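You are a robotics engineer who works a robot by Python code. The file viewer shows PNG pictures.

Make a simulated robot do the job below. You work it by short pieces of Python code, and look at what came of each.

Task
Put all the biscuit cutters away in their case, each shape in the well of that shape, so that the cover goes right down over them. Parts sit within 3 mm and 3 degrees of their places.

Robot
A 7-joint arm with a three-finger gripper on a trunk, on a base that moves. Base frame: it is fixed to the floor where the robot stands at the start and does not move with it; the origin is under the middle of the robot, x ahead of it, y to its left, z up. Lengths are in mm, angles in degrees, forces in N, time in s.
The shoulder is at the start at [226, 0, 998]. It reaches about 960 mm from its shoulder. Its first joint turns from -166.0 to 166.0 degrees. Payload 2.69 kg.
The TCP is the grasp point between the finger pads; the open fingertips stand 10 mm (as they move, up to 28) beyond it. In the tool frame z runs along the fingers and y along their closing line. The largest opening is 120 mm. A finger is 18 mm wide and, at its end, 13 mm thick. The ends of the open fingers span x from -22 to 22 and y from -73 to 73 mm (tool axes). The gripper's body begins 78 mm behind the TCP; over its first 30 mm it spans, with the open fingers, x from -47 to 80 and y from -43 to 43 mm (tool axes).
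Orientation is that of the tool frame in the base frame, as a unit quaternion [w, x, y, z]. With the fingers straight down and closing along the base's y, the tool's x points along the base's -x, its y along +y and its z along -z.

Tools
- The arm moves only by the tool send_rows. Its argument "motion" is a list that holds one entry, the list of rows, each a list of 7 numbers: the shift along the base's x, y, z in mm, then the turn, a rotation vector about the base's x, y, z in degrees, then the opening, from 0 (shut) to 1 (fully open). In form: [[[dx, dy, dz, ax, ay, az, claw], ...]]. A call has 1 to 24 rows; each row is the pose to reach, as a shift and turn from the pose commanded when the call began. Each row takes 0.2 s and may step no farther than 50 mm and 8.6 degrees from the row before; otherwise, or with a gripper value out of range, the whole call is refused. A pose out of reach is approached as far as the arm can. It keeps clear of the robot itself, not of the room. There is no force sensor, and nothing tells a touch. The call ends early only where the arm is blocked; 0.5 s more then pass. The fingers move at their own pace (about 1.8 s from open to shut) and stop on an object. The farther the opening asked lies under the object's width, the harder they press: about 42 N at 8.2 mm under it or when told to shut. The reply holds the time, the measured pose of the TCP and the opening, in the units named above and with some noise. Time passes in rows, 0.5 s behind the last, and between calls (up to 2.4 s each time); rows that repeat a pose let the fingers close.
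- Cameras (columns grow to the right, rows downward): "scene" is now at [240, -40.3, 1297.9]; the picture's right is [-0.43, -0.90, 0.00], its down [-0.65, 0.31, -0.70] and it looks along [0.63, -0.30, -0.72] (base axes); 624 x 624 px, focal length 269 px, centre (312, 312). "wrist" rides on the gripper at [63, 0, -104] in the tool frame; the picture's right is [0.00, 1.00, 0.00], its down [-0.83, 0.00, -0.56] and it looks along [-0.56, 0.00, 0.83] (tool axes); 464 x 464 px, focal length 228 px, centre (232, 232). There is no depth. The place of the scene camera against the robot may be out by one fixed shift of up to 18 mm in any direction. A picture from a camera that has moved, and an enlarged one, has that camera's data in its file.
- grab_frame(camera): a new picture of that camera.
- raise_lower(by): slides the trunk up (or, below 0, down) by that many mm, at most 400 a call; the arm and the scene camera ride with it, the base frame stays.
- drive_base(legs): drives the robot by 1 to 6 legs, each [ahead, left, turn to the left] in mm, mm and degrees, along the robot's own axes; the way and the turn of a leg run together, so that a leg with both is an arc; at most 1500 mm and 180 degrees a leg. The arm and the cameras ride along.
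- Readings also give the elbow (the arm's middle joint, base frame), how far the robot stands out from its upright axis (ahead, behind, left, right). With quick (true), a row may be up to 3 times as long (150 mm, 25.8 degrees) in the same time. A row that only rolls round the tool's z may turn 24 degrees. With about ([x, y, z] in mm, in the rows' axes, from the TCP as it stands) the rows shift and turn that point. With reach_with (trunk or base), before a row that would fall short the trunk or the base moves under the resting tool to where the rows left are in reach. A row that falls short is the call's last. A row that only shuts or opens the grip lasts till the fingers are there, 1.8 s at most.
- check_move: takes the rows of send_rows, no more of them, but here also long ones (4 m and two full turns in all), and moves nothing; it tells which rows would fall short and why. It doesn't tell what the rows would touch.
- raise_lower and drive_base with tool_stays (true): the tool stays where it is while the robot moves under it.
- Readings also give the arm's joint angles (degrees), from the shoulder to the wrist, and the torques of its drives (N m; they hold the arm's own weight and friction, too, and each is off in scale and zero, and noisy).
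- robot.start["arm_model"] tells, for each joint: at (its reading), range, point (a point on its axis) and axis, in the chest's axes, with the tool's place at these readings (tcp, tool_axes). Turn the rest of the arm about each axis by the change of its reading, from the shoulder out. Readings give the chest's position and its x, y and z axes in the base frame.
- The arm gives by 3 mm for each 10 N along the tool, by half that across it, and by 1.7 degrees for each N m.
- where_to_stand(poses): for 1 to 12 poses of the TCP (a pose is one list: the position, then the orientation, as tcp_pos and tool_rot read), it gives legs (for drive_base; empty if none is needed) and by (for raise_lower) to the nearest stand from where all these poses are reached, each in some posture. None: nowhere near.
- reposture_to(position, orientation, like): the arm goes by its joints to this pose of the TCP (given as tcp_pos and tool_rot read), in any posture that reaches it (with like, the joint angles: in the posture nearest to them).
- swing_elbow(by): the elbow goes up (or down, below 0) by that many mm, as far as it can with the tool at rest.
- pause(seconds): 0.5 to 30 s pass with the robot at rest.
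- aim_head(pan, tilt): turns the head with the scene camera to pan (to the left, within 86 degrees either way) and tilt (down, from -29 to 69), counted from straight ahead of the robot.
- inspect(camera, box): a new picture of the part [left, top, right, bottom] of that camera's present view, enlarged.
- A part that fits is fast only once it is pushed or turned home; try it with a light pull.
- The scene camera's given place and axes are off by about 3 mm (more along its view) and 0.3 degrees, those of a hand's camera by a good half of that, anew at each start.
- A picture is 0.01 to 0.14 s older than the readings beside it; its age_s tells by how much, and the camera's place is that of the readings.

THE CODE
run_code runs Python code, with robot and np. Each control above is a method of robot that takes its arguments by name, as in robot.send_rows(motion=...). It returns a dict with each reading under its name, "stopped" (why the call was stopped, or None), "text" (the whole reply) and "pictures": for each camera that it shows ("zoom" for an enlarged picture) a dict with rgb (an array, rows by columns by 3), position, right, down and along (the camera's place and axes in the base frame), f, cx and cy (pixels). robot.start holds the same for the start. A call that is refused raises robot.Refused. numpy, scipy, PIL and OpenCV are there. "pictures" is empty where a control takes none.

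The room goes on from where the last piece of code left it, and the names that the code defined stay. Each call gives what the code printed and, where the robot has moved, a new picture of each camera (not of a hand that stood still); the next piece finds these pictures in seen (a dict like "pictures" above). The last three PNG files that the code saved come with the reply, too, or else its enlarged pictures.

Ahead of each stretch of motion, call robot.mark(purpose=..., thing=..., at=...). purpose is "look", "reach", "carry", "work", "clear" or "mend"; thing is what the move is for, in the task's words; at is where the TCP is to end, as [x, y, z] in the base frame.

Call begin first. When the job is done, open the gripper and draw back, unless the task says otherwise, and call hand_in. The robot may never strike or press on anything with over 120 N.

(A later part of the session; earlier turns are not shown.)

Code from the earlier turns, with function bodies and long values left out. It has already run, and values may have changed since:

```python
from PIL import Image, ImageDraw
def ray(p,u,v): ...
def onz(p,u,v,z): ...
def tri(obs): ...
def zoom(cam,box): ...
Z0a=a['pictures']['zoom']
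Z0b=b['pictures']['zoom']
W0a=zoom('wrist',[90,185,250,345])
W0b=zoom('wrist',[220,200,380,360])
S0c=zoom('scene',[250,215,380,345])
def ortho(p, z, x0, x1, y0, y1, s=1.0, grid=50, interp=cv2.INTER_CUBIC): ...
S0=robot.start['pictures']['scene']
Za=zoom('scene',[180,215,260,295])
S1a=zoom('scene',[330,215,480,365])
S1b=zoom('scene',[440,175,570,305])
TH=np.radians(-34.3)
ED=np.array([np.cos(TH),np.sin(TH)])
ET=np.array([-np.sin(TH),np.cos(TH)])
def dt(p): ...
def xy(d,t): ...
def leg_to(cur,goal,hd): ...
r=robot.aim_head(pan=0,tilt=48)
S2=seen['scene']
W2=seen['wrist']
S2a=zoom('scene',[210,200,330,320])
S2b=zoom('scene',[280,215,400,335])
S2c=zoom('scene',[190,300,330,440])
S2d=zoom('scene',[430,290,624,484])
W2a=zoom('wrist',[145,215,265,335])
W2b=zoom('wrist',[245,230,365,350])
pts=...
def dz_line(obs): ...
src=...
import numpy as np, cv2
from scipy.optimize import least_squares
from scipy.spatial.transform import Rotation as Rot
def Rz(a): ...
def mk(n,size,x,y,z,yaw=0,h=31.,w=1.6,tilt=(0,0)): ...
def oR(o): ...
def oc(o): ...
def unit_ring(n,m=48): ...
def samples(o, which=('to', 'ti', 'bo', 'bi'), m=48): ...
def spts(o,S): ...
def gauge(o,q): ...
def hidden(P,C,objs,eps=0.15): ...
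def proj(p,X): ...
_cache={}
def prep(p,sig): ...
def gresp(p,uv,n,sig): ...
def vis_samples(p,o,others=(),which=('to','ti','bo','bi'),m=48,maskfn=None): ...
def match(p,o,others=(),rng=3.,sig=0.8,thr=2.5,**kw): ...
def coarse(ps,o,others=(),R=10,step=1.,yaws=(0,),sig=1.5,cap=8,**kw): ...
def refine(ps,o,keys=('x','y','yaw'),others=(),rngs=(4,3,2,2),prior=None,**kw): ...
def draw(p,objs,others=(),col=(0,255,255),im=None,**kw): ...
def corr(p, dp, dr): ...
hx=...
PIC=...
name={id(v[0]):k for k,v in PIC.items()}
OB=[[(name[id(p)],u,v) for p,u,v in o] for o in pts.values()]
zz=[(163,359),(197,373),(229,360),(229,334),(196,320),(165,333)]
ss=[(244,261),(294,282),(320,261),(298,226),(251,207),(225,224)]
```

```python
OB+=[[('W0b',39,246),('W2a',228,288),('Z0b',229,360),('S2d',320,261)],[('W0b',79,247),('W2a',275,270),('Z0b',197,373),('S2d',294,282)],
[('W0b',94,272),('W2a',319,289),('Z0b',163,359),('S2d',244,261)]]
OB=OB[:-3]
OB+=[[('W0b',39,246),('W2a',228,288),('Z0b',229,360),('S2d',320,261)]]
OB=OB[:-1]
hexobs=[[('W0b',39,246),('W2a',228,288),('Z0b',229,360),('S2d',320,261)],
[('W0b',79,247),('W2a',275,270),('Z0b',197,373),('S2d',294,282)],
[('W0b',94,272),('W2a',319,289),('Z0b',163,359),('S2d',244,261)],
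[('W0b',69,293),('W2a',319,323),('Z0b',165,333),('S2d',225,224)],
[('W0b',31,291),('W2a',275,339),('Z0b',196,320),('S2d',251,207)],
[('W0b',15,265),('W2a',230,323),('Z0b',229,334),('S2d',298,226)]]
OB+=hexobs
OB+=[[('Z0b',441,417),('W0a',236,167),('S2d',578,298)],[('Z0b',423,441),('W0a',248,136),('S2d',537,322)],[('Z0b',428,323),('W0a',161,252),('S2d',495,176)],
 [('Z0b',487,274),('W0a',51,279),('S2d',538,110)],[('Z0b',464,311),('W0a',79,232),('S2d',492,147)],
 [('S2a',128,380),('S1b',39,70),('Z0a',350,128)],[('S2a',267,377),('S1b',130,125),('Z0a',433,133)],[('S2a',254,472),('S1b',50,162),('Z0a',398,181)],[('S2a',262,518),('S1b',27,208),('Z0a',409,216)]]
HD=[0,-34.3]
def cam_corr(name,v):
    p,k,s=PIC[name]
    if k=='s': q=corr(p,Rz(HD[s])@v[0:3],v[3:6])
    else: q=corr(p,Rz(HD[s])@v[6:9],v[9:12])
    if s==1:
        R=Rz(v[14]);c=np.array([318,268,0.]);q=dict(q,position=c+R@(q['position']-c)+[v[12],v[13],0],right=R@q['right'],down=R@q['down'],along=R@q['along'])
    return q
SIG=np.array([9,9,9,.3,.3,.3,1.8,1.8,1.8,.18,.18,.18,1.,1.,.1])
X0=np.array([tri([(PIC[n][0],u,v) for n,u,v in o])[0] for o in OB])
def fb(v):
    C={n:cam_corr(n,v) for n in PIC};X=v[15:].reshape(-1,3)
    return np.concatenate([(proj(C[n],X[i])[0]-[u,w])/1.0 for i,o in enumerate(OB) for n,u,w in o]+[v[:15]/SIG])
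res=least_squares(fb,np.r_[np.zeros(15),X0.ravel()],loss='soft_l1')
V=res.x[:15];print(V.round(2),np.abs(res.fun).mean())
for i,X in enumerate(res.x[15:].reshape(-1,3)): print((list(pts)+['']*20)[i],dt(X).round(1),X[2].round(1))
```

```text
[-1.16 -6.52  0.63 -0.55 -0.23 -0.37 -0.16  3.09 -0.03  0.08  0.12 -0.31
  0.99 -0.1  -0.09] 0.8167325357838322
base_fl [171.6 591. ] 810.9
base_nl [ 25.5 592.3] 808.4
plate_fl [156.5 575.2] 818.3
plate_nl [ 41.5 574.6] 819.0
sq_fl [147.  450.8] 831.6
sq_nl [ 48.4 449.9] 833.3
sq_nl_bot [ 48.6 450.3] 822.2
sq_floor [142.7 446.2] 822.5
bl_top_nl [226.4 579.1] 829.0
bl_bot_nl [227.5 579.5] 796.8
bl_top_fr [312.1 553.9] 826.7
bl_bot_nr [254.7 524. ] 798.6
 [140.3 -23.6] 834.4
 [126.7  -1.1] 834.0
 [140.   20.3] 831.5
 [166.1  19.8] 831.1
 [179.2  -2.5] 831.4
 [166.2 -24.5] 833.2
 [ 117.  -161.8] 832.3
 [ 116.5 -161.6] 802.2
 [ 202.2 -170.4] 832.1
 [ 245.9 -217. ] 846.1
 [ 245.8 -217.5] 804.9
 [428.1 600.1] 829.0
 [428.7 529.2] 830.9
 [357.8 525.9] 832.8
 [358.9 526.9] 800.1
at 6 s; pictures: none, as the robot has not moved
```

```python
C={n:cam_corr(n,V) for n in PIC};X=res.x[15:].reshape(-1,3)
for i,o in enumerate(OB): print(i,[(n,(proj(C[n],X[i])[0]-[u,w]).round(1).tolist()) for n,u,w in o])
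for n in PIC: p=PIC[n][0];print(n,p['position'],p['right'],p['down'],p['along'],p['f'],p['cx'],p['cy'],p['age_s'])
print(W2['position'],S2['position'],r)if 0 else print(r['text'])
```

```text
0 [('S2c', [-0.0, 0.3]), ('S1a', [-0.7, -0.1]), ('Z0a', [0.6, -0.9])]
1 [('S2c', [0.2, -0.4]), ('S1a', [-0.2, -1.0]), ('Z0a', [0.0, 1.8])]
2 [('S2c', [0.5, -0.8]), ('S1a', [-3.5, 0.4]), ('Z0a', [-0.3, -0.2])]
3 [('S2c', [0.1, -0.3]), ('S1a', [0.5, -0.3]), ('Z0a', [-0.3, 1.4])]
4 [('S2c', [-0.5, 2.2]), ('S1a', [0.4, -0.3]), ('Z0a', [0.9, -1.0])]
5 [('S2c', [0.5, -2.0]), ('S1a', [-0.2, 0.3]), ('Z0a', [-1.6, 1.5])]
6 [('S2c', [0.3, -0.2]), ('S1a', [-1.4, -0.4]), ('Z0a', [0.4, 0.0])]
7 [('S2c', [-0.2, 0.4]), ('S1a', [0.3, -0.2]), ('Z0a', [0.3, -0.1])]
8 [('S2c', [-0.3, 0.9]), ('Z0a', [0.6, -2.0])]
9 [('S2c', [-0.2, 0.3]), ('Z0a', [0.4, 0.6]), ('S1a', [0.5, -0.9])]
10 [('S2c', [0.1, -0.3]), ('Z0a', [-0.2, 0.4])]
11 [('S2c', [0.2, -0.5]), ('Z0a', [-1.1, -0.0]), ('S1a', [0.1, 1.0])]
12 [('W0b', [-0.1, 4.2]), ('W2a', [0.3, -1.6]), ('Z0b', [0.5, 2.0]), ('S2d', [0.2, -2.0])]
13 [('W0b', [1.0, 4.7]), ('W2a', [-0.8, -3.8]), ('Z0b', [0.5, 0.4]), ('S2d', [-0.3, -2.2])]
14 [('W0b', [-0.4, 1.4]), ('W2a', [0.7, -7.0]), ('Z0b', [2.8, -1.9]), ('S2d', [-0.0, 0.4])]
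15 [('W0b', [0.4, 1.0]), ('W2a', [-0.2, -5.4]), ('Z0b', [1.5, -2.8]), ('S2d', [-0.3, 0.1])]
16 [('W0b', [0.3, 1.4]), ('W2a', [0.1, -3.7]), ('Z0b', [1.1, 0.2]), ('S2d', [-0.1, -1.2])]
17 [('W0b', [-0.1, 6.1]), ('W2a', [-0.1, -2.3]), ('Z0b', [-0.3, 1.5]), ('S2d', [0.3, -3.7])]
18 [('Z0b', [0.0, -0.2]), ('W0a', [0.1, -0.2]), ('S2d', [0.0, -0.0])]
19 [('Z0b', [0.3, 1.2]), ('W0a', [0.1, 0.4]), ('S2d', [-0.1, -0.4])]
20 [('Z0b', [-0.4, 0.8]), ('W0a', [-0.5, 0.6]), ('S2d', [0.1, 0.1])]
21 [('Z0b', [0.3, 2.0]), ('W0a', [-0.2, 1.0]), ('S2d', [-0.2, 0.1])]
22 [('Z0b', [0.9, 1.6]), ('W0a', [0.0, 1.0]), ('S2d', [-0.4, -0.0])]
23 [('S2a', [-0.0, -0.1]), ('S1b', [0.1, 0.5]), ('Z0a', [-0.4, -0.4])]
24 [('S2a', [-0.1, -0.0]), ('S1b', [0.7, 0.8]), ('Z0a', [-1.7, -0.1])]
25 [('S2a', [-0.0, -0.3]), ('S1b', [0.7, 0.5]), ('Z0a', [-1.8, 0.5])]
26 [('S2a', [-0.1, -0.0]), ('S1b', [0.4, 1.2]), ('Z0a', [-1.2, -0.6])]
Z0a [ 240.   -40.3 1297.9] [-0.4325 -0.9017  0.    ] [-0.6469  0.3103 -0.6966] [ 0.6281 -0.3013 -0.7175] 1047.7 826.8 397.8 0.026
Z0b [ 240.   -40.3 1297.9] [-0.4325 -0.9017  0.    ] [-0.6469  0.3103 -0.6966] [ 0.6281 -0.3013 -0.7175] 838.2 -25.0 287.0 0.026
S1a [ 230.6   34.9 1283.8] [ 0.4234 -0.9059  0.    ] [-0.7425 -0.347  -0.5729] [ 0.519   0.2426 -0.8196] 1117.6 -74.9 403.5 0.047
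S1b [ 230.6   34.9 1283.8] [ 0.4234 -0.9059  0.    ] [-0.7425 -0.347  -0.5729] [ 0.519   0.2426 -0.8196] 1289.5 -614.4 657.6 0.047
S2a [ 521.4  128.  1294.3] [-0.5643 -0.8256  0.    ] [-0.6143  0.4199 -0.6681] [ 0.5516 -0.377  -0.7441] 1396.9 530.4 582.4 0.035
S2b [ 521.4  128.  1294.3] [-0.5643 -0.8256  0.    ] [-0.6143  0.4199 -0.6681] [ 0.5516 -0.377  -0.7441] 1396.9 166.4 504.4 0.035
S2c [ 521.4  128.  1294.3] [-0.5643 -0.8256  0.    ] [-0.6143  0.4199 -0.6681] [ 0.5516 -0.377  -0.7441] 1197.4 543.8 53.5 0.035
S2d [ 521.4  128.  1294.3] [-0.5643 -0.8256  0.    ] [-0.6143  0.4199 -0.6681] [ 0.5516 -0.377  -0.7441] 864.1 -379.5 70.8 0.035
W0a [ 180.8 -375.6 1127.2] [-4.8e-03  1.0e+00 -1.0e-04] [0.8308 0.004  0.5565] [ 0.5565  0.0026 -0.8308] 660.0 411.8 136.3 0.016
W0b [ 180.8 -375.6 1127.2] [-4.8e-03  1.0e+00 -1.0e-04] [0.8308 0.004  0.5565] [ 0.5565  0.0026 -0.8308] 660.0 34.8 92.8 0.016
W2a [ 255.1 -146.2 1128.1] [5.607e-01 8.280e-01 6.000e-04] [ 0.6885 -0.4667  0.5553] [ 0.4601 -0.3109 -0.8316] 880.0 336.4 65.7 0.025
W2b [ 255.1 -146.2 1128.1] [5.607e-01 8.280e-01 6.000e-04] [ 0.6885 -0.4667  0.5553] [ 0.4601 -0.3109 -0.8316] 880.0 -50.3 7.7 0.025
time: 6.2
tcp_pos: [307.3, -180.1, 1022.5]
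tool_rot: [0.001, 0.296, 0.955, -0.001]
gripper_width: 120.0
joint angles: [22.9, 113.8, 63.0, 112.7, 56.9, 103.1, 34.7]
joint torques: [-0.49, 11.77, -10.59, -4.82, -0.06, 0.3, -0.04]
elbow: [652.4, -149.7, 1155.9]
trunk travel left (down, up): [-575.0, 38.0]
robot x, y, heading: [318.7, 268.4, -34.4]
stands out: [583.0, 306.0, 306.0, 457.0]
chest position: [420.5, 196.7, 997.7]
chest axes: [[0.8256, -0.5643, 0.0], [0.5643, 0.8256, 0.0], [0.0, 0.0, 1.0]]
head pan, tilt: [0.0, 48.1]
at 6 s; pictures: none, as the robot has not moved
```

```python
Z=796.
def mkdt(n,size,d,t,yaw_t=0): x,y=xy(d,t);return mk(n,size,x,y,Z,yaw_t)
# rough seeds; yaw = a face normal, base frame
CUT=dict(c0=mk(0,46,996,-150,Z),c1=mk(0,55,1152,-66,Z),c2=mk(0,63,512,-453,Z),c3=mk(0,72,438,-330,Z),c4=mk(0,81,1121,-161,Z),c5=mk(0,89,596,-268,Z),
 s0=mk(4,46,800,-184,Z,-6),s1=mk(4,55,*xy(262,215),Z,-30),s2=mk(4,63,957,47,Z,-5),s3=mk(4,72,1066,-26,Z,-33),s4=mk(4,81,888,-266,Z,-36),s5=mk(4,89,411,-537,Z,-40),
 h0=mk(6,46,531,-361,Z,-4),h1=mk(6,55,*xy(528,258),Z,0),h2=mk(6,63,1039,-273,Z,10),h3=mk(6,72,897,-96,Z,20),h4=mk(6,81,748,-645,Z,-35),h5=mk(6,89,850,-528,Z,-27))
PIC['Za']=(Za,'s',0);PIC['S0c']=(S0c,'s',0)
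C={n:cam_corr(n,V) for n in PIC}
# move seeds (read at z=822.5 from the first scene pose) to the present camera model
for k,o in CUT.items():
    if k in('s1','h1'): continue
    uv=proj(S0,[o['x'],o['y'],822.5])[0]
    P=onz(corr(S0,V[:3],V[3:6]),*uv,831);o['x'],o['y']=P[:2];o['z']=800
CUT['h1'].update(dict(zip('xy',onz(C['S2b'],435,207,831)[:2])),z=800,yaw=-5)
CUT['s1'].update(dict(zip('xy',onz(C['W2b'],243,332,800)[:2]+ED*0)),z=800)
CUT['s1'].update(dict(zip('xy',onz(C['W2b'],247,356,831)[:2]+ED*27)))
USE=dict(c0=['S1b','S2a','S2b'],c1=['Za','S1b','S2a'],c2=['Z0b','W0a','W2a','S2d'],c3=['Z0b','W0b','W2a','S2d'],c4=['S1b','S2a'],c5=['W0b','W2b'],
 s0=['W2b'],s1=['W2b'],s2=['Z0a','S2c'],s3=['Z0a','Za','S2a'],s4=['S2b'],s5=['Z0b','S2d'],h0=['Z0b','W0b','W2a','S2d'],h1=['S2b'],h2=['S2b'],h3=['S1b','S2b'],h4=['Z0b'],h5=['Z0b'])
PER={}
for k,o in CUT.items():
    for n in USE[k]:
        oth=[q for j,q in CUT.items() if j!=k]
        q=coarse([C[n]],o,oth,R=10,yaws=(0,) if o['n']==0 else range(-12,13,3))
        q=refine([C[n]],q,('x','y','yaw','size'),oth);PER[k,n]=q
        print(k,n,dt([q['x'],q['y']]).round(1),round(q['yaw'],1),round(q['size'],1),q['q'])
```

```text
c0 S1b [406.6 424.5] 0.0 45.2 (118, 0.62, 0.8)
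c0 S2a [405.8 424.1] 0.0 45.1 (128, 0.55, 0.71)
c0 S2b [405.8 424.1] 0.0 45.1 (126, 0.52, 0.71)
c1 Za [481.2 575.9] 0.0 53.4 (105, 0.54, 0.9)
c1 S1b [481.2 577.1] 0.0 54.1 (102, 0.63, 0.75)
c1 S2a [482.5 577.5] 0.0 53.4 (119, 0.61, 0.89)
c2 Z0b [191.1 -86.2] 0.0 61.8 (134, 0.34, 0.79)
c2 W0a [191. -86.] 0.0 61.7 (135, 0.41, 0.82)
c2 W2a [195.1 -86.5] 0.0 61.9 (133, 0.68, 0.85)
c2 S2d [190.  -86.5] 0.0 62.1 (132, 0.56, 0.74)
c3 Z0b [ 64.3 -28.9] 0.0 70.3 (139, 0.42, 0.85)
c3 W0b [ 63.8 -28.7] 0.0 70.3 (129, 0.48, 0.97)
c3 W2a [ 68.  -28.9] 0.0 70.5 (140, 0.67, 0.84)
c3 S2d [ 63.  -29.7] 0.0 70.6 (136, 0.56, 0.89)
c4 S1b [510.6 483.3] 0.0 78.6 (131, 0.49, 0.84)
c4 S2a [510.6 483.3] 0.0 78.5 (136, 0.64, 0.89)
c5 W0b [154.9 107.9] 0.0 86.8 (131, 0.38, 0.8)
c5 W2b [159.5 108.2] 0.0 87.0 (138, 0.68, 0.89)
s0 W2b [274.7 285.5] -4.9 44.8 (68, 0.27, 0.79)
s1 W2b [268.4 197.2] -26.2 54.7 (109, 0.52, 0.85)
s2 Z0a [265.3 563.8] -6.1 62.0 (131, 0.47, 0.92)
s2 S2c [266.1 565.1] -5.9 62.1 (139, 0.62, 0.66)
s3 Z0a [390.5 561.6] -32.0 69.8 (131, 0.42, 0.95)
s3 Za [391.1 561.9] -32.2 70.5 (122, 0.64, 0.7)
s3 S2a [392.4 563.5] -32.2 70.2 (137, 0.43, 0.77)
s4 S2b [381.7 275.6] -37.4 78.5 (85, 0.54, 0.8)
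s5 Z0b [ 157.4 -209.6] -39.3 87.3 (128, 0.38, 0.91)
s5 S2d [ 155.7 -209.8] -39.8 87.0 (70, 0.34, 0.81)
h0 Z0b [153.7  -2. ] -4.3 45.1 (132, 0.32, 0.79)
h0 W0b [153.1  -1.9] -4.9 45.2 (128, 0.54, 0.79)
h0 W2a [157.8  -2.1] -4.8 45.3 (128, 0.38, 0.83)
h0 S2d [152.8  -2.5] -5.1 45.2 (129, 0.47, 0.84)
h1 S2b [507.7 248.7] -13.7 53.4 (129, 0.3, 0.93)
h2 S2b [507.5 350.4] 10.0 61.8 (132, 0.49, 0.88)
h3 S1b [299.  413.4] 22.3 70.3 (134, 0.74, 0.67)
h3 S2b [299.3 413.4] 21.8 70.4 (138, 0.56, 0.75)
h4 Z0b [ 479.5 -106.1] -22.3 78.4 (131, 0.36, 0.99)
h5 Z0b [497.7  43.9] -32.4 86.0 (136, 0.38, 0.96)
at 6 s; pictures: none, as the robot has not moved
```

```python
keys=list(CUT)
for k in keys:
    qs=[PER[k,n] for n in USE[k] if not n.startswith('W2') ] or [PER[k,n] for n in USE[k]]
    for a in ('x','y','yaw','size'): CUT[k][a]=float(np.mean([q[a] for q in qs]))
M=[]
for (k,n),q in PER.items():
    oth=[o for j,o in CUT.items() if j!=k]
    q2=refine([C[n]],q,('x','y','yaw','size','h','w'),oth,prior=dict(h=(31,2),w=(1.6,.5)))
    S,uv,nn=match(C[n],q2,oth,rng=1.5);M.append((k,n,S,uv,nn))
def cam_corr2(name,v):
    q=cam_corr(name,v)
    if name.startswith('S1'): q=corr(q,v[15:18],v[18:21])
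    if name.startswith('S2'): q=corr(q,v[21:24],v[24:27])
    if name.startswith('W2'): q=corr(q,v[27:30],v[30:33])
    return q
def joint(basesig,psig=(.5,.05)):
    SG=np.r_[9,9,9,.3,.3,.3,1.8,1.8,1.8,.18,.18,.18,basesig,basesig,basesig/10,([psig[0]]*3+[psig[1]]*3)*3]
    def f(v):
        Cs={n:cam_corr2(n,v) for n in PIC};z,h,w=v[33:36];P=v[36:].reshape(-1,4);out=[]
        for k,n,S,uv,nn in M:
            x,y,yaw,size=P[keys.index(k)];o=mk(CUT[k]['n'],size,x,y,z,yaw,h,w)
            out.append(((proj(Cs[n],spts(o,S))-uv)*nn).sum(1)/1.5)
        out.append(v[:33]/SG);out.append([(P[i,2]-CUT[k]['yaw'])*.01 for i,k in enumerate(keys)])
        return np.concatenate(out)
    v0=np.r_[V,np.zeros(18),800,31,1.6,np.array([[CUT[k][a] for a in('x','y','yaw','size')] for k in keys]).ravel()]
    rr=least_squares(f,v0,loss='soft_l1',x_scale='jac',max_nfev=30)
    cov=np.linalg.inv(rr.jac.T@rr.jac)
    print('cost',rr.cost.round(1),'cam',rr.x[:15].round(2),'per',rr.x[15:33].round(2),'z,h,w',rr.x[33:36].round(2),'sd z',np.sqrt(cov[33,33]).round(1))
    return rr.x
va=joint(1.);vb=joint(10.)
for i,k in enumerate(keys): P=vb[36:].reshape(-1,4)[i];print(k,dt(P[:2]).round(1),P[2:].round(1))
```

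```text
cost 368.1 cam [-1.74 -6.41  0.41 -0.46 -0.26 -0.29 -0.19  2.94 -0.07  0.02  0.17 -0.15
  0.74 -0.01 -0.1 ] per [ 0.72 -1.01  0.22  0.01 -0.01  0.03  0.92 -0.73 -1.46  0.05  0.05 -0.11
 -2.57  1.75 -0.22  0.04  0.03 -0.09] z,h,w [800.17  31.72   1.83] sd z 3.0
cost 363.9 cam [-1.96 -6.38  0.22 -0.43 -0.26 -0.29 -0.26  2.83  0.02  0.    0.19 -0.14
  0.8   0.06 -0.1 ] per [ 0.76 -1.2   0.26  0.01 -0.    0.02  0.82 -0.72 -1.29  0.05  0.05 -0.11
 -2.58  1.75 -0.22  0.03  0.03 -0.1 ] z,h,w [800.29  31.72   1.83] sd z 6.3
c0 [406.7 423.8] [ 0.3 45.2]
c1 [483.1 576.9] [-0.9 53.6]
c2 [190.9 -85.9] [-2.8 62.2]
c3 [ 64.  -28.5] [-0.2 70.5]
c4 [511.5 482.9] [ 0.5 78.6]
c5 [155.7 108.3] [-1.1 87.1]
s0 [271.5 285.2] [-5.1 44. ]
s1 [265.6 197.3] [-26.3  54.7]
s2 [266.7 564.4] [-6.1 62.1]
s3 [393.2 562.7] [-31.9  70.3]
s4 [382.8 275.5] [-37.4  78.5]
s5 [ 156.8 -208.9] [-39.5  87.2]
h0 [153.6  -1.9] [-5.1 45.5]
h1 [508.7 248.5] [-13.9  53.6]
h2 [508.3 350.2] [10. 62.]
h3 [299.6 413.1] [21.6 70.4]
h4 [ 479.4 -106.2] [-22.6  78.6]
h5 [497.5  43.7] [-32.4  86.9]
at 6 s; pictures: none, as the robot has not moved
```

```python
for i,k in enumerate(keys):
    P=vb[36:].reshape(-1,4)[i];CUT[k].update(x=P[0],y=P[1],yaw=P[2] if CUT[k]['n'] else 0,size=45.2+8.38*int(k[1]),z=800.3,h=31.7,w=1.8)
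C={n:cam_corr2(n,vb) for n in PIC}
WELL={}
for k,n,d,t,yaw,ps in [('c',0,98,514,0,['S2c','Z0a','S1a']),('s',4,98,400,-34.3,['Z0a','S1a']),('h',6,98,280,-4.3,['S1a'])]:
    o=mk(n,101.5,*xy(d,t),821.5,yaw,10.5,4.5);pp=[C[a] for a in ps]
    o=coarse(pp,o,R=12)
    o=refine(pp,o,('x','y','yaw','size','z','h','w') if len(ps)>1 else ('x','y','yaw','size','w'),prior=dict(z=(821.5,2)));WELL[k]=o
    print(k,dt(oc(o)).round(1),{a:(round(b,1) if isinstance(b,float) else b) for a,b in o.items()})
Image.fromarray(np.hstack([draw(C['S1a'],list(WELL.values())),draw(C['S2c'],list(WELL.values()))])).save('o1.png')
def qR(q): return Rot.from_quat([q[1],q[2],q[3],q[0]]).as_matrix()
def totool(p,rd):
    R=qR(rd['tool_rot']);return dict(p,position=R.T@(p['position']-np.array(rd['tcp_pos'])),right=R.T@p['right'],down=R.T@p['down'],along=R.T@p['along'])
def ony(p,u,v,y): o,d=ray(p,u,v);return o+d*(y-o[1])/d[1]
T0=totool(W0a,robot.start);print(T0['position'],ony(T0,104,47,-60),ony(T0,124,127,-60))
T0=totool(W0b,robot.start);print(ony(T0,332,63,60),ony(T0,310,135,60),ony(T0,342,31,60))
T2=totool(W2,r);print(T2['position'],T2['right'],T2['down'],T2['along'])
def Rtool(phi): # phi: azimuth of tool x from table depth direction
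    a=np.radians(phi)+TH;x=np.array([np.cos(a),np.sin(a),0]);z=np.array([0,0,-1.]);return np.c_[x,np.cross(z,x),z]
def row(cur,pos,R,op):
    return list(np.array(pos)-cur[0])+list(np.degrees(Rot.from_matrix(R@cur[1].T).as_rotvec()))+[op/120]
cur=(np.array(r['tcp_pos']),qR(r['tool_rot']))
rows=[]
for k in ['c0','c1','c2','c3','c4','c5']:
    rows+=[row(cur,[CUT[k]['x'],CUT[k]['y'],890],Rtool(180),60)]
    if k in('c0','c4'):rows+=[row(cur,[WELL['c']['x'],WELL['c']['y'],860],Rtool(180),60)]
for rr_ in (rows[:3],rows[:2]+rows[3:5],rows[:2]+rows[5:]):
    print(robot.check_move(motion=[[[float(a) for a in x] for x in rr_]])['text'])
```

```text
c [ 97.6 513.5] {'n': 0, 'size': 98.4, 'x': 763.6, 'y': 100.6, 'z': 824.0, 'yaw': 0.0, 'h': 11.5, 'w': 4.0, 'tx': 0.0, 'ty': 0.0, 'q': (427, 0.19, 0.98)}
s [ 96.9 399.6] {'n': 4, 'size': 97.7, 'x': 698.8, 'y': 7.0, 'z': 825.4, 'yaw': -34.1, 'h': 11.8, 'w': 3.8, 'tx': 0.0, 'ty': 0.0, 'q': (277, 0.39, 0.96)}
h [102.2 284.8] {'n': 6, 'size': 99.2, 'x': 638.5, 'y': -90.9, 'z': 821.5, 'yaw': -4.2, 'h': 10.5, 'w': 4.1, 'tx': 0.0, 'ty': 0.0, 'q': (90, 0.31, 0.72)}
[  62.6    1.  -104.5] [  3.96168048 -60.          14.53605935] [-14.35216223 -60.          13.49878817]
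[-4.75423673 60.          7.05254601] [-22.79154512  60.           7.26146068] [ 2.49075669 60.          6.88888926]
[  61.9576937    -1.70422051 -105.75324971] [ 0.00587089  0.99996532 -0.00193313] [-0.83314497  0.00376952 -0.55322191] [-0.55319721  0.0049121   0.83298145]
every row is in reach
every row is in reach
every row is in reach
at 6 s; pictures: scene, wrist, o1.png
```

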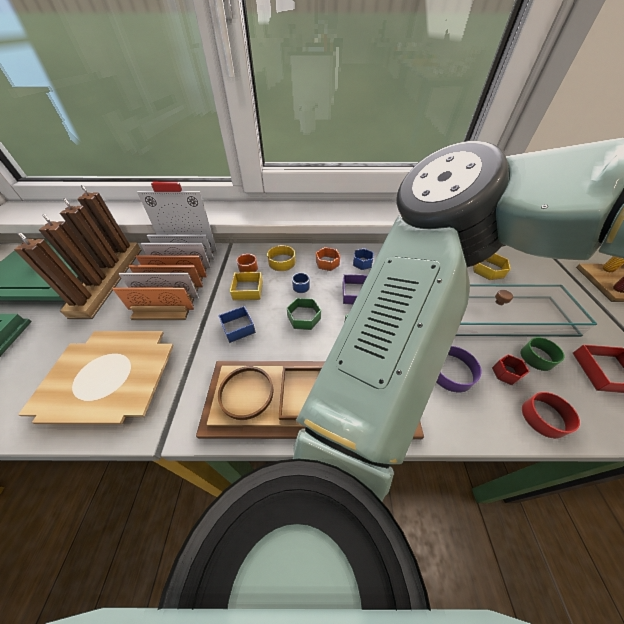

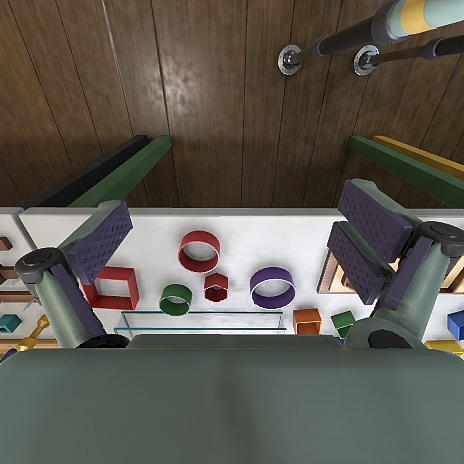

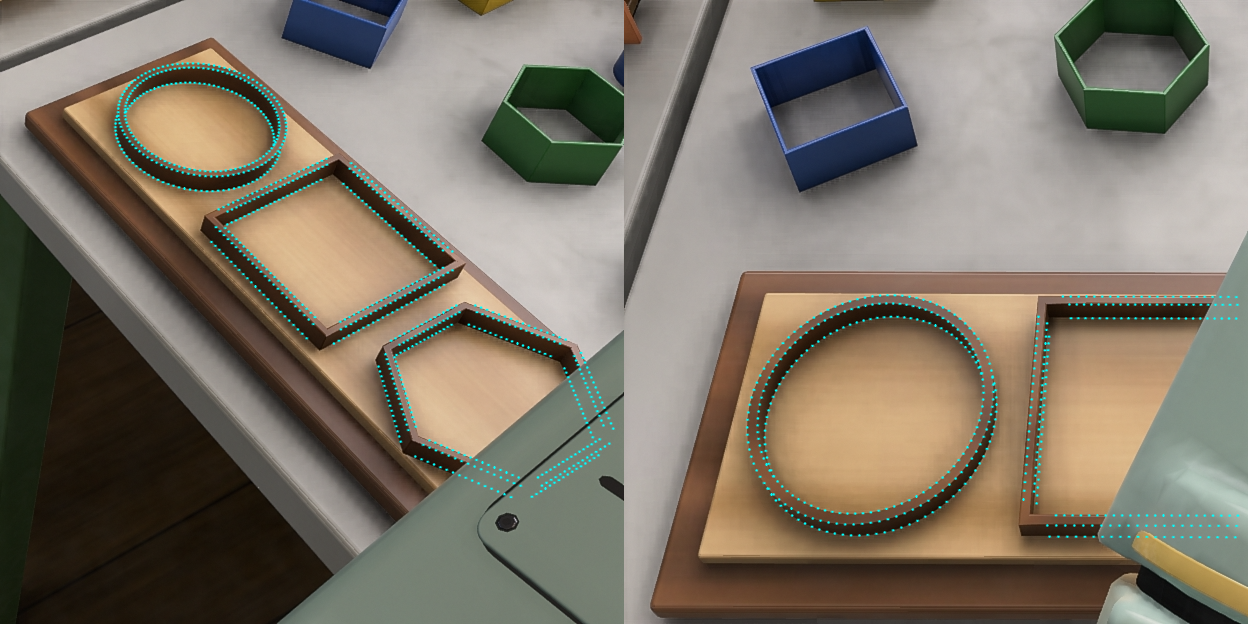

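```python
import pickle
CMD=dict(p=np.array([306.9,-180.0,1022.6]),R=Rtool(179.9),op=120.)
LOG=[]
def smooth_path(W,rad=45):
    W=[np.array(w,float) for w in W];P=[W[0]]
    for i in range(1,len(W)-1):
        a,b,c=W[i-1],W[i],W[i+1];la,lc=np.linalg.norm(b-a),np.linalg.norm(c-b)
        rr=rad[i-1] if isinstance(rad,(list,tuple)) else rad
        ra,rc=(rr if isinstance(rr,(list,tuple)) else (rr,rr))
        p0=b+(a-b)/la*min(ra,la*(1 if i==1 else .5));p2=b+(c-b)/lc*min(rc,lc*(1 if i==len(W)-2 else .5))
        P+=[(1-s)**2*p0+2*s*(1-s)*b+s*s*p2 for s in np.linspace(0,1,15)]
    P.append(W[-1]);P=np.array(P)
    s=np.r_[0,np.cumsum(np.linalg.norm(np.diff(P,axis=0),axis=1))];return P,s
def plan(W,R0,R1,op0,op1,rad=45,vmax=47,acc=16,rspan=(0,0),ospan=None,v0=10,v1=6):
    # returns list of (pos,R,op); rspan: mm at start/end of the path in which the hand does not turn
    P,s=smooth_path(W,rad);L=s[-1];rv=Rot.from_matrix(R1@R0.T).as_rotvec();ang=np.degrees(np.linalg.norm(rv))
    x=np.linspace(0,L,600);u=np.clip((x-rspan[0])/max(L-rspan[0]-rspan[1],1e-6),0,1);u=0.5*u+0.5*(3*u**2-2*u**3)
    v=np.minimum(vmax,np.minimum(np.sqrt(v0**2+2*acc*x),np.sqrt(v1**2+2*acc*(L-x))))
    v=np.minimum(v,8.0/np.maximum(np.gradient(u,x)*ang,1e-6))
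    T=np.r_[0,np.cumsum(np.diff(x)/v[1:])];N=max(1,int(np.ceil(T[-1])))
    xs=np.interp(np.arange(1,N+1)*T[-1]/N,T,x);out=[];ospan=ospan or rspan
    for a in xs:
        uo=np.clip((a-ospan[0])/max(L-ospan[0]-ospan[1],1e-6),0,1)
        out.append((np.array([np.interp(a,s,P[:,i]) for i in range(3)]),Rot.from_rotvec(rv*np.interp(a,x,u)).as_matrix()@R0,op1 if uo>0 else op0))
    return out
def rows_of(seq): return [[float(a) for a in row((CMD['p'],CMD['R']),p,R,op)] for p,R,op in seq]
def send(seq,check=True,**kw):
    global r
    for i in range(0,len(seq),24):
        part=seq[i:i+24];rows=rows_of(part)
        if check:
            t=robot.check_move(motion=[rows])['text']
            if 'every row is in reach' not in t: print('CHECK:',t);raise RuntimeError('not in reach')
        r=robot.send_rows(motion=[rows],**kw)
        CMD.update(p=part[-1][0].copy(),R=part[-1][1].copy(),op=part[-1][2])
        e=np.array(r['tcp_pos'])-CMD['p'];er=np.degrees(Rot.from_matrix(qR(r['tool_rot'])@CMD['R'].T).as_rotvec())
        LOG.append((dict(CMD),r))
        print('t',r['time'],'rows',len(rows),'tcp',dt(r['tcp_pos']).round(1),r['tcp_pos'][2],'err',e.round(1),er.round(2),'grip',r['gripper_width'],'stopped',r['stopped'],'\n  q',r['joint angles'],'tq',r['joint torques'],'trunk',r['trunk travel left (down, up)'])
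        if r['stopped']: print(r['text']);raise RuntimeError('stopped')
    return r
o=CUT['c0'];goal=np.array([o['x'],o['y'],880.])
seq=plan([CMD['p'],np.r_[xy(330,366),925],goal],CMD['R'],Rtool(180),120,63,rad=80)
print(len(seq))
robot.mark(purpose='reach',thing='smallest round biscuit cutter (blue)',at=[float(a) for a in goal])
send(seq)
```

```text
17
t 10.2 rows 17 tcp [408.  424.1] 880.6 err [ 1.2 -0.5  0.6] [ 0.    0.   -0.14] grip 63.3 stopped None 
  q [-48.3, 98.3, 81.1, 90.1, 81.5, 98.8, 137.0] tq [-0.67, 18.82, -13.16, -1.31, 0.11, 0.23, -0.04] trunk [-575.0, 38.0]
at 10 s; pictures: scene, wrist
```

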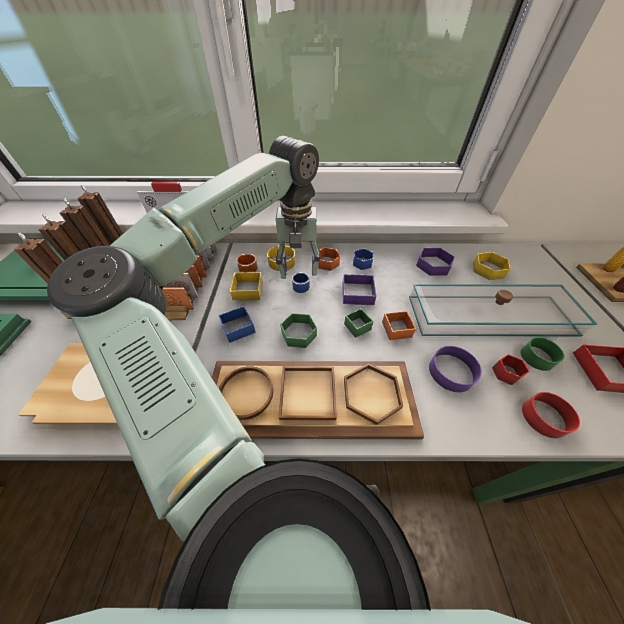

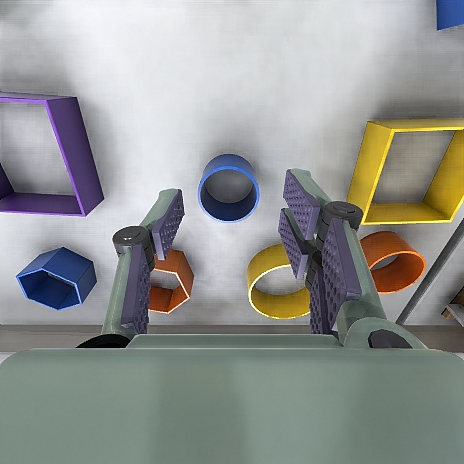

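```python
S3=seen['scene'];W3=seen['wrist'];R3=r
S3a=zoom('scene',[260,240,420,400]);S3b=zoom('scene',[270,335,430,495]);S3c=zoom('scene',[400,225,600,425]);S3d=zoom('scene',[210,220,350,360])
W3a=zoom('wrist',[140,120,330,310])
Image.fromarray(S3a['rgb']).save('o1.png');Image.fromarray(S3b['rgb']).save('o2.png');Image.fromarray(W3a['rgb']).save('o3.png')
T=totool(W3,r);print(T['position'],T['right'],T['down'],T['along'],S3['position'])
print(r['text'])
```

```text
[  63.93061119   -0.31137268 -104.4       ] [0.00271182 0.99995299 0.001     ] [-0.83125116  0.00294036 -0.556     ] [-5.55904923e-01  6.05400239e-04  8.31300000e-01] [ 521.4  127.9 1294. ]
time: 10.2
tcp_pos: [969.7, -148.1, 880.6]
tool_rot: [0.0, 0.296, 0.955, 0.0]
gripper_width: 63.3
joint angles: [-48.3, 98.3, 81.1, 90.1, 81.5, 98.8, 137.0]
joint torques: [-0.67, 18.82, -13.16, -1.31, 0.11, 0.23, -0.04]
elbow: [857.7, 189.4, 1054.9]
joints allow a turn about the tool's z of: [30.0, -310.0]
trunk travel left (down, up): [-575.0, 38.0]
robot x, y, heading: [318.7, 268.4, -34.4]
stands out: [823.0, 306.0, 309.0, 306.0]
chest position: [420.5, 196.7, 997.4]
chest axes: [[0.8256, -0.5643, 0.0], [0.5643, 0.8256, 0.0], [0.0, 0.0, 1.0]]
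head pan, tilt: [0.0, 48.1]
at 10 s; pictures: o1.png, o2.png, o3.png
```

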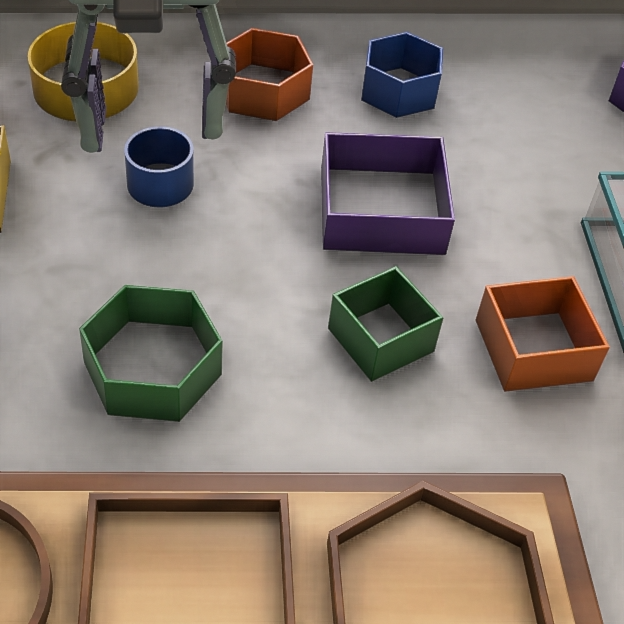

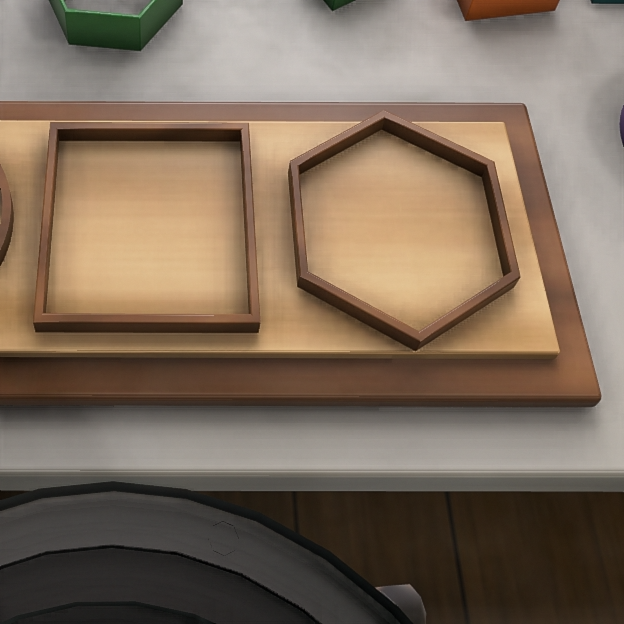

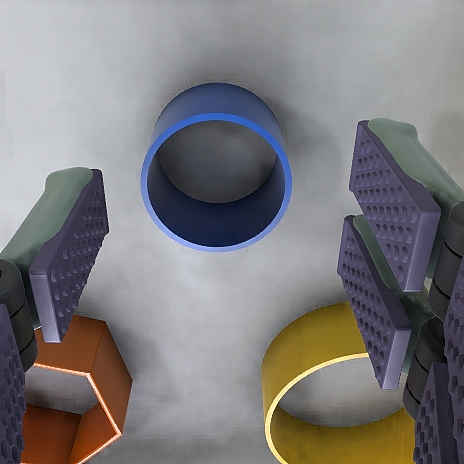

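```python
W3b=zoom('wrist',[0,80,232,312]);W3c=zoom('wrist',[232,100,464,332])
CUT['h3'].update(dict(zip('xy',onz(corr(S3a,C['S2a']['position']-S2a['position'],vb[3:6]+vb[24:27]),152,337,832)[:2])))
for n,p in dict(S3a=S3a,S3b=S3b,S3c=S3c,S3d=S3d).items(): PIC[n]=(p,'s',1)
for n,p in dict(W3a=W3a,W3b=W3b,W3c=W3c).items(): PIC[n]=(p,'w',1)
C={n:cam_corr2(n.replace('S3','S3'),vb) for n in PIC}
NEW=dict(c0=['S3a','W3a'],s0=['S3a'],s1=['S3a'],s4=['S3a','W3b'],h1=['S3a','W3b'],h3=['S3a','S3d'],s3=['S3d','W3c'],s2=['S3d'],c1=['S3d'],c5=['S3c'],h5=['S3c'],h4=['S3c'],h0=['S3c'],c2=['S3c'])
M=[m for m in M if m[0]!='h3']
ims={}
for k,l in NEW.items():
    for n in l:
        oth=[q for j,q in CUT.items() if j!=k]
        q=coarse([C[n]],CUT[k],oth,R=7,step=.7,yaws=(0,) if CUT[k]['n']==0 else (-2,0,2))
        q=refine([C[n]],q,('x','y','yaw','z'),oth);q=refine([C[n]],q,('x','y','yaw','z','h','w'),oth,prior=dict(h=(31.7,1),w=(1.8,.3)))
        print(k,n,dt(oc(q)).round(1),[round(q[a],1) for a in('z','yaw','h','w')],q['q'])
        S,uv,nn=match(C[n],q,oth,rng=1.5);M.append((k,n,S,uv,nn));ims[n]=draw(C[n],[q],oth,im=ims.get(n))
Image.fromarray(np.hstack([ims['W3b'],ims['W3a'],ims['W3c']])).save('o1.png')
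T=totool(W3a,r)
for nm,(u,v),y in [('thumb near',(101,170),-31.6),('thumb far',(108,230),-31.6),('f near',(358,123),31.6),('f near in',(349,187),31.6),('f far in',(344,217),31.6),('f far',(337,272),31.6),('thumb pad top',(46,277),-31.6)]: print(nm,ony(T,u,v,y).round(1))
```

```text
c0 S3a [397.3 423.8] [809.1, 0, 30.8, 2.6] (129, 0.14, 0.99)
c0 W3a [415.6 423.7] [801.4, 0, 31.3, 2.0] (142, 0.08, 0.99)
s0 S3a [268.  288.9] [804.0, -4.9, 31.6, 1.9] (133, 0.11, 0.99)
s1 S3a [260.3 200. ] [804.9, -26.0, 31.4, 2.0] (126, 0.12, 1.0)
s4 S3a [381.5 275.7] [800.6, -37.3, 31.4, 1.7] (140, 0.28, 0.82)
s4 W3b [391.4 276.2] [800.6, -37.8, 31.3, 2.0] (86, 0.18, 1.0)
h1 S3a [500.9 250.3] [805.8, -13.8, 31.3, 2.3] (130, 0.25, 1.0)
h1 W3b [517.4 248.4] [799.8, -14.6, 31.7, 1.8] (124, 0.21, 0.95)
h3 S3a [248.4 423.9] [801.2, 19.9, 32.1, 1.7] (124, 0.15, 1.0)
h3 S3d [248.5 423.9] [801.1, 19.9, 32.2, 1.7] (133, 0.23, 1.0)
s3 S3d [392.  563.3] [801.4, -31.9, 31.8, 1.9] (139, 0.18, 1.0)
s3 W3c [403.5 562.3] [800.3, -32.2, 31.4, 1.9] (115, 0.29, 1.0)
s2 S3d [267.7 566.1] [798.8, -6.0, 32.1, 1.6] (140, 0.22, 0.95)
c1 S3d [476.4 575.6] [806.4, 0, 31.0, 2.4] (120, 0.16, 0.99)
c5 S3c [153.1 110.3] [802.1, 0, 31.5, 2.0] (127, 0.13, 0.97)
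h5 S3c [509.   37.4] [790.7, -33.2, 32.2, 0.3] (129, 0.31, 0.94)
h4 S3c [ 477.7 -104.8] [801.4, -22.7, 31.4, 2.2] (134, 0.17, 0.89)
h0 S3c [150.2   0.9] [803.1, -5.6, 31.5, 1.9] (125, 0.2, 0.94)
c2 S3c [187.8 -83.3] [802.5, 0, 31.5, 2.0] (125, 0.15, 0.94)
thumb near [  7.4 -31.6  27. ]
thumb far [ -9.4 -31.6  26.2]
f near [20.  31.6 26.4]
f near in [ 3.2 31.6 26.5]
f far in [-6.  31.6 27.4]
f far [-23.2  31.6  26.8]
thumb pad top [  9.1 -31.6 -23.7]
at 10 s; pictures: o1.png
```

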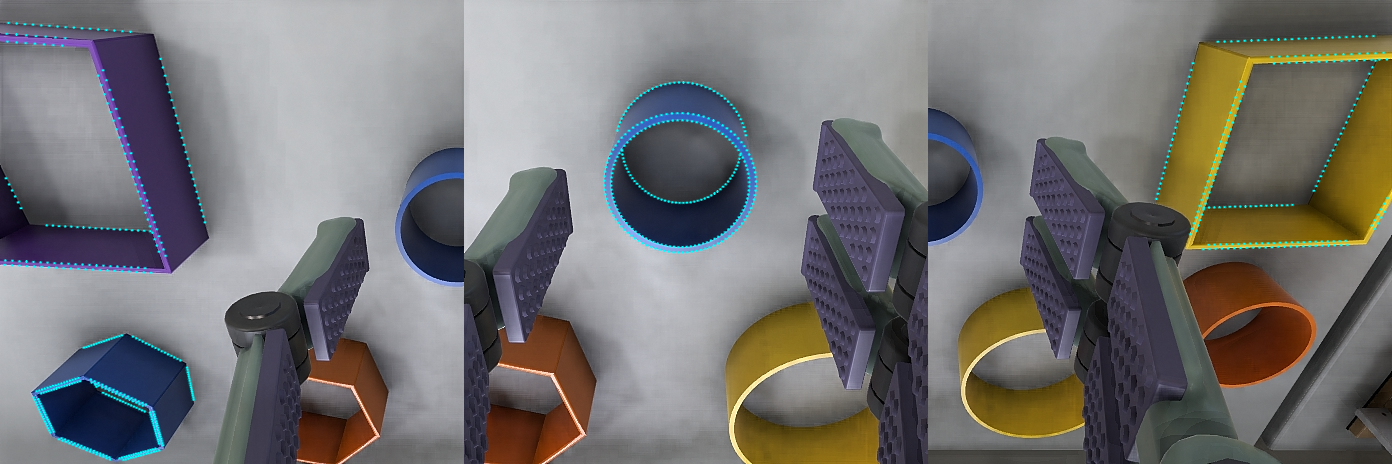

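```python
SHOTS=['Z','S1','S2','S3','W0','W2','W3']
def shot(n): return 0 if n[0]=='Z' or n.startswith('S0') else SHOTS.index(n[:2])
def cam3(n,v):
    i=33+6*shot(n);return corr(cam_corr(n,v),v[i:i+3],v[i+3:i+6])
M2=[m for m in M if not(m[0]=='h5' and m[1]=='S3c')]
def joint2():
    SG=np.r_[9,9,9,.3,.3,.3,1.8,1.8,1.8,.18,.18,.18,2,2,.2,np.ones(18),([.8]*3+[.1]*3)*7]
    def f(v):
        Cs={n:cam3(n,v) for n in PIC};z,h,w,s0,ds=v[75:80];P=v[80:].reshape(-1,3);out=[]
        for k,n,S,uv,nn in M2:
            x,y,yaw=P[keys.index(k)];o=mk(CUT[k]['n'],s0+ds*int(k[1]),x,y,z,yaw,h,w)
            out.append(((proj(Cs[n],spts(o,S))-uv)*nn).sum(1)/2)
        out.append(v[:75]/SG);out.append([(P[i,2]-CUT[k]['yaw'])*.01 for i,k in enumerate(keys)])
        return np.concatenate(out)
    v0=np.r_[vb[:15],np.zeros(60),800,31.6,1.9,45.2,8.38,np.array([[CUT[k][a] for a in('x','y','yaw')] for k in keys]).ravel()]
    rr=least_squares(f,v0,loss='soft_l1',x_scale='jac',max_nfev=25)
    cov=np.linalg.inv(rr.jac.T@rr.jac);sd=np.sqrt(np.diag(cov))
    print('cost',rr.cost.round(1),'cam',rr.x[:15].round(2),'\nper',rr.x[33:75].reshape(-1,6).round(2),'\nz,h,w,s0,ds',rr.x[75:80].round(2),sd[75:80].round(2))
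    return rr.x
vc=joint2()
for i,k in enumerate(keys): P=vc[80:].reshape(-1,3)[i];print(k,dt(P[:2]).round(1),P[2].round(1))
T=totool(cam3('W3a',vc),dict(tcp_pos=CMD['p'],tool_rot=Rot.from_matrix(CMD['R']).as_quat()[[3,0,1,2]]));print(T['position'],T['right'],T['along'])
```

```text
cost 219.5 cam [ 2.24 -5.76 -0.56 -0.23  0.01 -0.06 -0.68  0.95  0.02  0.02  0.06  0.06
  2.82  0.74  0.02] 
per [[-0.78  0.47 -0.07  0.02 -0.   -0.03]
 [-0.57 -0.36 -0.   -0.03  0.02  0.03]
 [ 0.85 -0.26  0.19 -0.02  0.01  0.  ]
 [ 0.22 -0.51 -0.11  0.01 -0.03 -0.01]
 [ 2.53 -0.19  0.09 -0.02 -0.03  0.05]
 [-0.67  1.35 -0.15  0.01  0.02  0.03]
 [-0.02  0.1   0.06  0.02  0.03 -0.06]] 
z,h,w,s0,ds [797.94  31.87   1.94  45.94   8.41] [1.94 0.09 0.04 0.13 0.04]
c0 [417.6 425. ] -3.4
c1 [496.1 579.3] -3.6
c2 [196.8 -87. ] -3.9
c3 [ 69.2 -28.5] -3.4
c4 [524.1 484.2] -1.0
c5 [162.3 109. ] -3.2
s0 [280.5 288.2] -5.2
s1 [273.2 198. ] -26.4
s2 [277.1 567.5] -6.3
s3 [405.  565.3] -32.2
s4 [392.6 275.5] -37.7
s5 [ 161.7 -210.6] -39.9
h0 [159.7  -2.2] -5.5
h1 [519.8 247.7] -14.3
h2 [520.1 350.2] 9.7
h3 [259.2 425.1] 19.7
h4 [ 489.3 -109.6] -23.0
h5 [508.1  41.6] -32.8
[  61.50341896    3.61727549 -105.08373127] [ 1.59135986e-03  9.99998698e-01 -2.67692633e-04] [-0.55536981  0.00110641  0.83160276]
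at 10 s; pictures: none, as the robot has not moved
```

```python
for i,k in enumerate(keys):
    P=vc[80:].reshape(-1,3)[i];CUT[k].update(x=P[0]-2.8,y=P[1]-.7,yaw=P[2] if CUT[k]['n'] else 0,size=46+8.4*int(k[1]),z=798.5,h=32,w=2)
al=np.array([-0.5554,0.002,0.8316]);ri=np.array([0.003,1,-0.0003]);al/=np.linalg.norm(al);ri-=al*(ri@al);ri/=np.linalg.norm(ri)
HE=dict(position=np.array([65.2,-0.5,-104.4]),right=ri,down=np.cross(al,ri),along=al)
def wcam(p,cmd=None):
    cmd=cmd or CMD;R=cmd['R']
    return dict(p,position=cmd['p']+R@HE['position'],right=R@HE['right'],down=R@HE['down'],along=R@HE['along'])
def tipz(w): return -27+np.sqrt(55**2-(w/2-19.7)**2)
def finger_mask(op,cmd=None,margin=1.5):
    cmd=cmd or CMD;tz=tipz(op)+margin;h=op/2-margin
    boxes=[((-9-margin,9+margin),(-h-19,-h),(-30,tz)),((-22-margin,22+margin),(h,h+19),(-30,tz)),((-13,13),(-h-24,-h+14),(-80,-24)),((-26,26),(h-14,h+24),(-80,-24)),((-52,48),(-80,80),(-100,-76))]
    def fn(p,P,uv):
        a=(P-cmd['p'])@cmd['R'];c=(np.array(p['position'])-cmd['p'])@cmd['R'];d=c-a;out=np.zeros(len(P),bool)
        for b in boxes[:4]:
            b=np.array(b,float);t0=(b[:,0]-a)/d;t1=(b[:,1]-a)/d
            out|=np.maximum(np.minimum(t0,t1).max(1),0)<np.minimum(np.maximum(t0,t1).min(1),1)
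        vv=((P-p['position'])@p['down'])/((P-p['position'])@p['along'])
        return out|(vv>0.44)
    return fn
BLANK=dict(rgb=np.zeros((464,464,3),np.uint8),f=227.6,cx=232.,cy=232.)
def wzoom(objs,pad=14):
    p=wcam(BLANK);uv=np.vstack([proj(p,spts(o,samples(o)[0])) for o in objs])
    lo,hi=uv.min(0)-pad,uv.max(0)+pad;s=min(max((hi-lo).max(),80),464);c=np.clip((lo+hi)/2,s/2,464-s/2)
    return wcam(zoom('wrist',[round(c[0]-s/2),round(c[1]-s/2),round(c[0]-s/2)+int(s),round(c[1]-s/2)+int(s)]))
def show(p,objs,name='o1.png',scale=1.6,**kw):
    q=dict(p,rgb=cv2.resize(p['rgb'],None,fx=scale,fy=scale,interpolation=cv2.INTER_CUBIC),f=p['f']*scale,cx=p['cx']*scale,cy=p['cy']*scale)
    Image.fromarray(draw(q,objs,**kw)).save(name)
def measure(k,R=9):
    o=CUT[k];p=wzoom([o],20);oth=[q for j,q in CUT.items() if j!=k];fm=finger_mask(CMD['op'])
    q=coarse([p],o,oth,R=R,step=.6,yaws=(0,) if o['n']==0 else (-3,-1.5,0,1.5,3),maskfn=fm,sig=2)
    q=refine([p],q,('x','y','yaw','z'),oth,rngs=(5,4,3,2,2),maskfn=fm,m=96)
    print(k,'at',dt(oc(q)).round(1),'z',round(q['z'],1),'yaw',round(q['yaw'],1),'moved by',(dt(oc(q))-dt(oc(o))).round(1),round(q['yaw']-o['yaw'],1),'fit',q['q'])
    show(p,[q],maskfn=fm,scale=1);CUT[k]=q;return q
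q=measure('c0')
```

```text
c0 at [413.9 421. ] z 797.2 yaw 0 moved by [-1.8 -1.8] 0 fit (280, 0.11, 0.99)
at 10 s; pictures: o1.png
```

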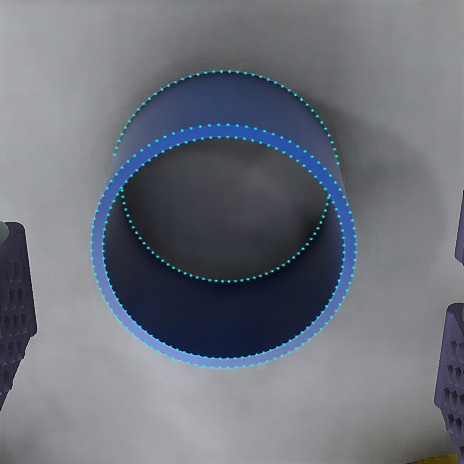

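```python
sh=-1.8*ED-1.8*ET
for k,o in CUT.items():
    if k!='c0': o['x']+=sh[0];o['y']+=sh[1];o['z']=797.3
ZT=797.3;GRIP=16.5
def grip_pose(k): o=CUT[k];return np.array([o['x'],o['y'],ZT+GRIP+tipz(o['size']-1)])
def descend(g,R=None,op=None,first=0.45):
    R=CMD['R'] if R is None else R;p=CMD['p'];h=p[2]-g[2]
    return plan([p,np.r_[g[:2],p[2]-first*h],g],CMD['R'],R,CMD['op'],op or CMD['op'],rad=8,vmax=16,acc=5,v0=8,v1=4,rspan=(0,0.5*h))
g=grip_pose('c0');seq=descend(g);seq+=[(g,CMD['R'],CMD['op']),(g,CMD['R'],46-5)]
robot.mark(purpose='reach',thing='smallest round biscuit cutter (blue)',at=[float(a) for a in g])
send(seq)
def held_measure(k,guess=None,show_it=True):
    o=guess or CUT[k];p=wzoom([o]);fm=finger_mask(o['size'])
    q=coarse([p],o,R=4,step=.4,yaws=(0,) if o['n']==0 else (-3,-1.5,0,1.5,3),maskfn=fm,sig=2)
    q=refine([p],q,('x','y','yaw','z'),rngs=(6,4,3),maskfn=fm,m=96)
    q=refine([p],q,('x','y','yaw','z','tx','ty'),rngs=(3,2,2),maskfn=fm,m=96)
    if show_it: show(p,[q],maskfn=fm,scale=1.5)
    print('held',k,'in tool',(CMD['R'].T@(oc(q)-CMD['p'])).round(2),'z',round(q['z'],1),'yaw',round(q['yaw'],2),'tilt',round(q['tx'],2),round(q['ty'],2),q['q']);return q
q=held_measure('c0')
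```

```text
t 12.4 rows 6 tcp [413.4 419.4] 842.6 err [-1.3 -1.   0.9] [-0.03 -0.11  0.11] grip 45.1 stopped None 
  q [-47.5, 95.6, 84.1, 90.1, 84.3, 95.9, 136.9] tq [-0.79, 18.64, -13.08, -1.0, -0.02, 0.36, -0.06] trunk [-575.0, 38.0]
held c0 in tool [-0.25  0.5  44.2 ] z 797.5 yaw 0 tilt -0.04 0.0 (199, 0.11, 0.98)
at 12 s; pictures: scene, wrist, o1.png
```

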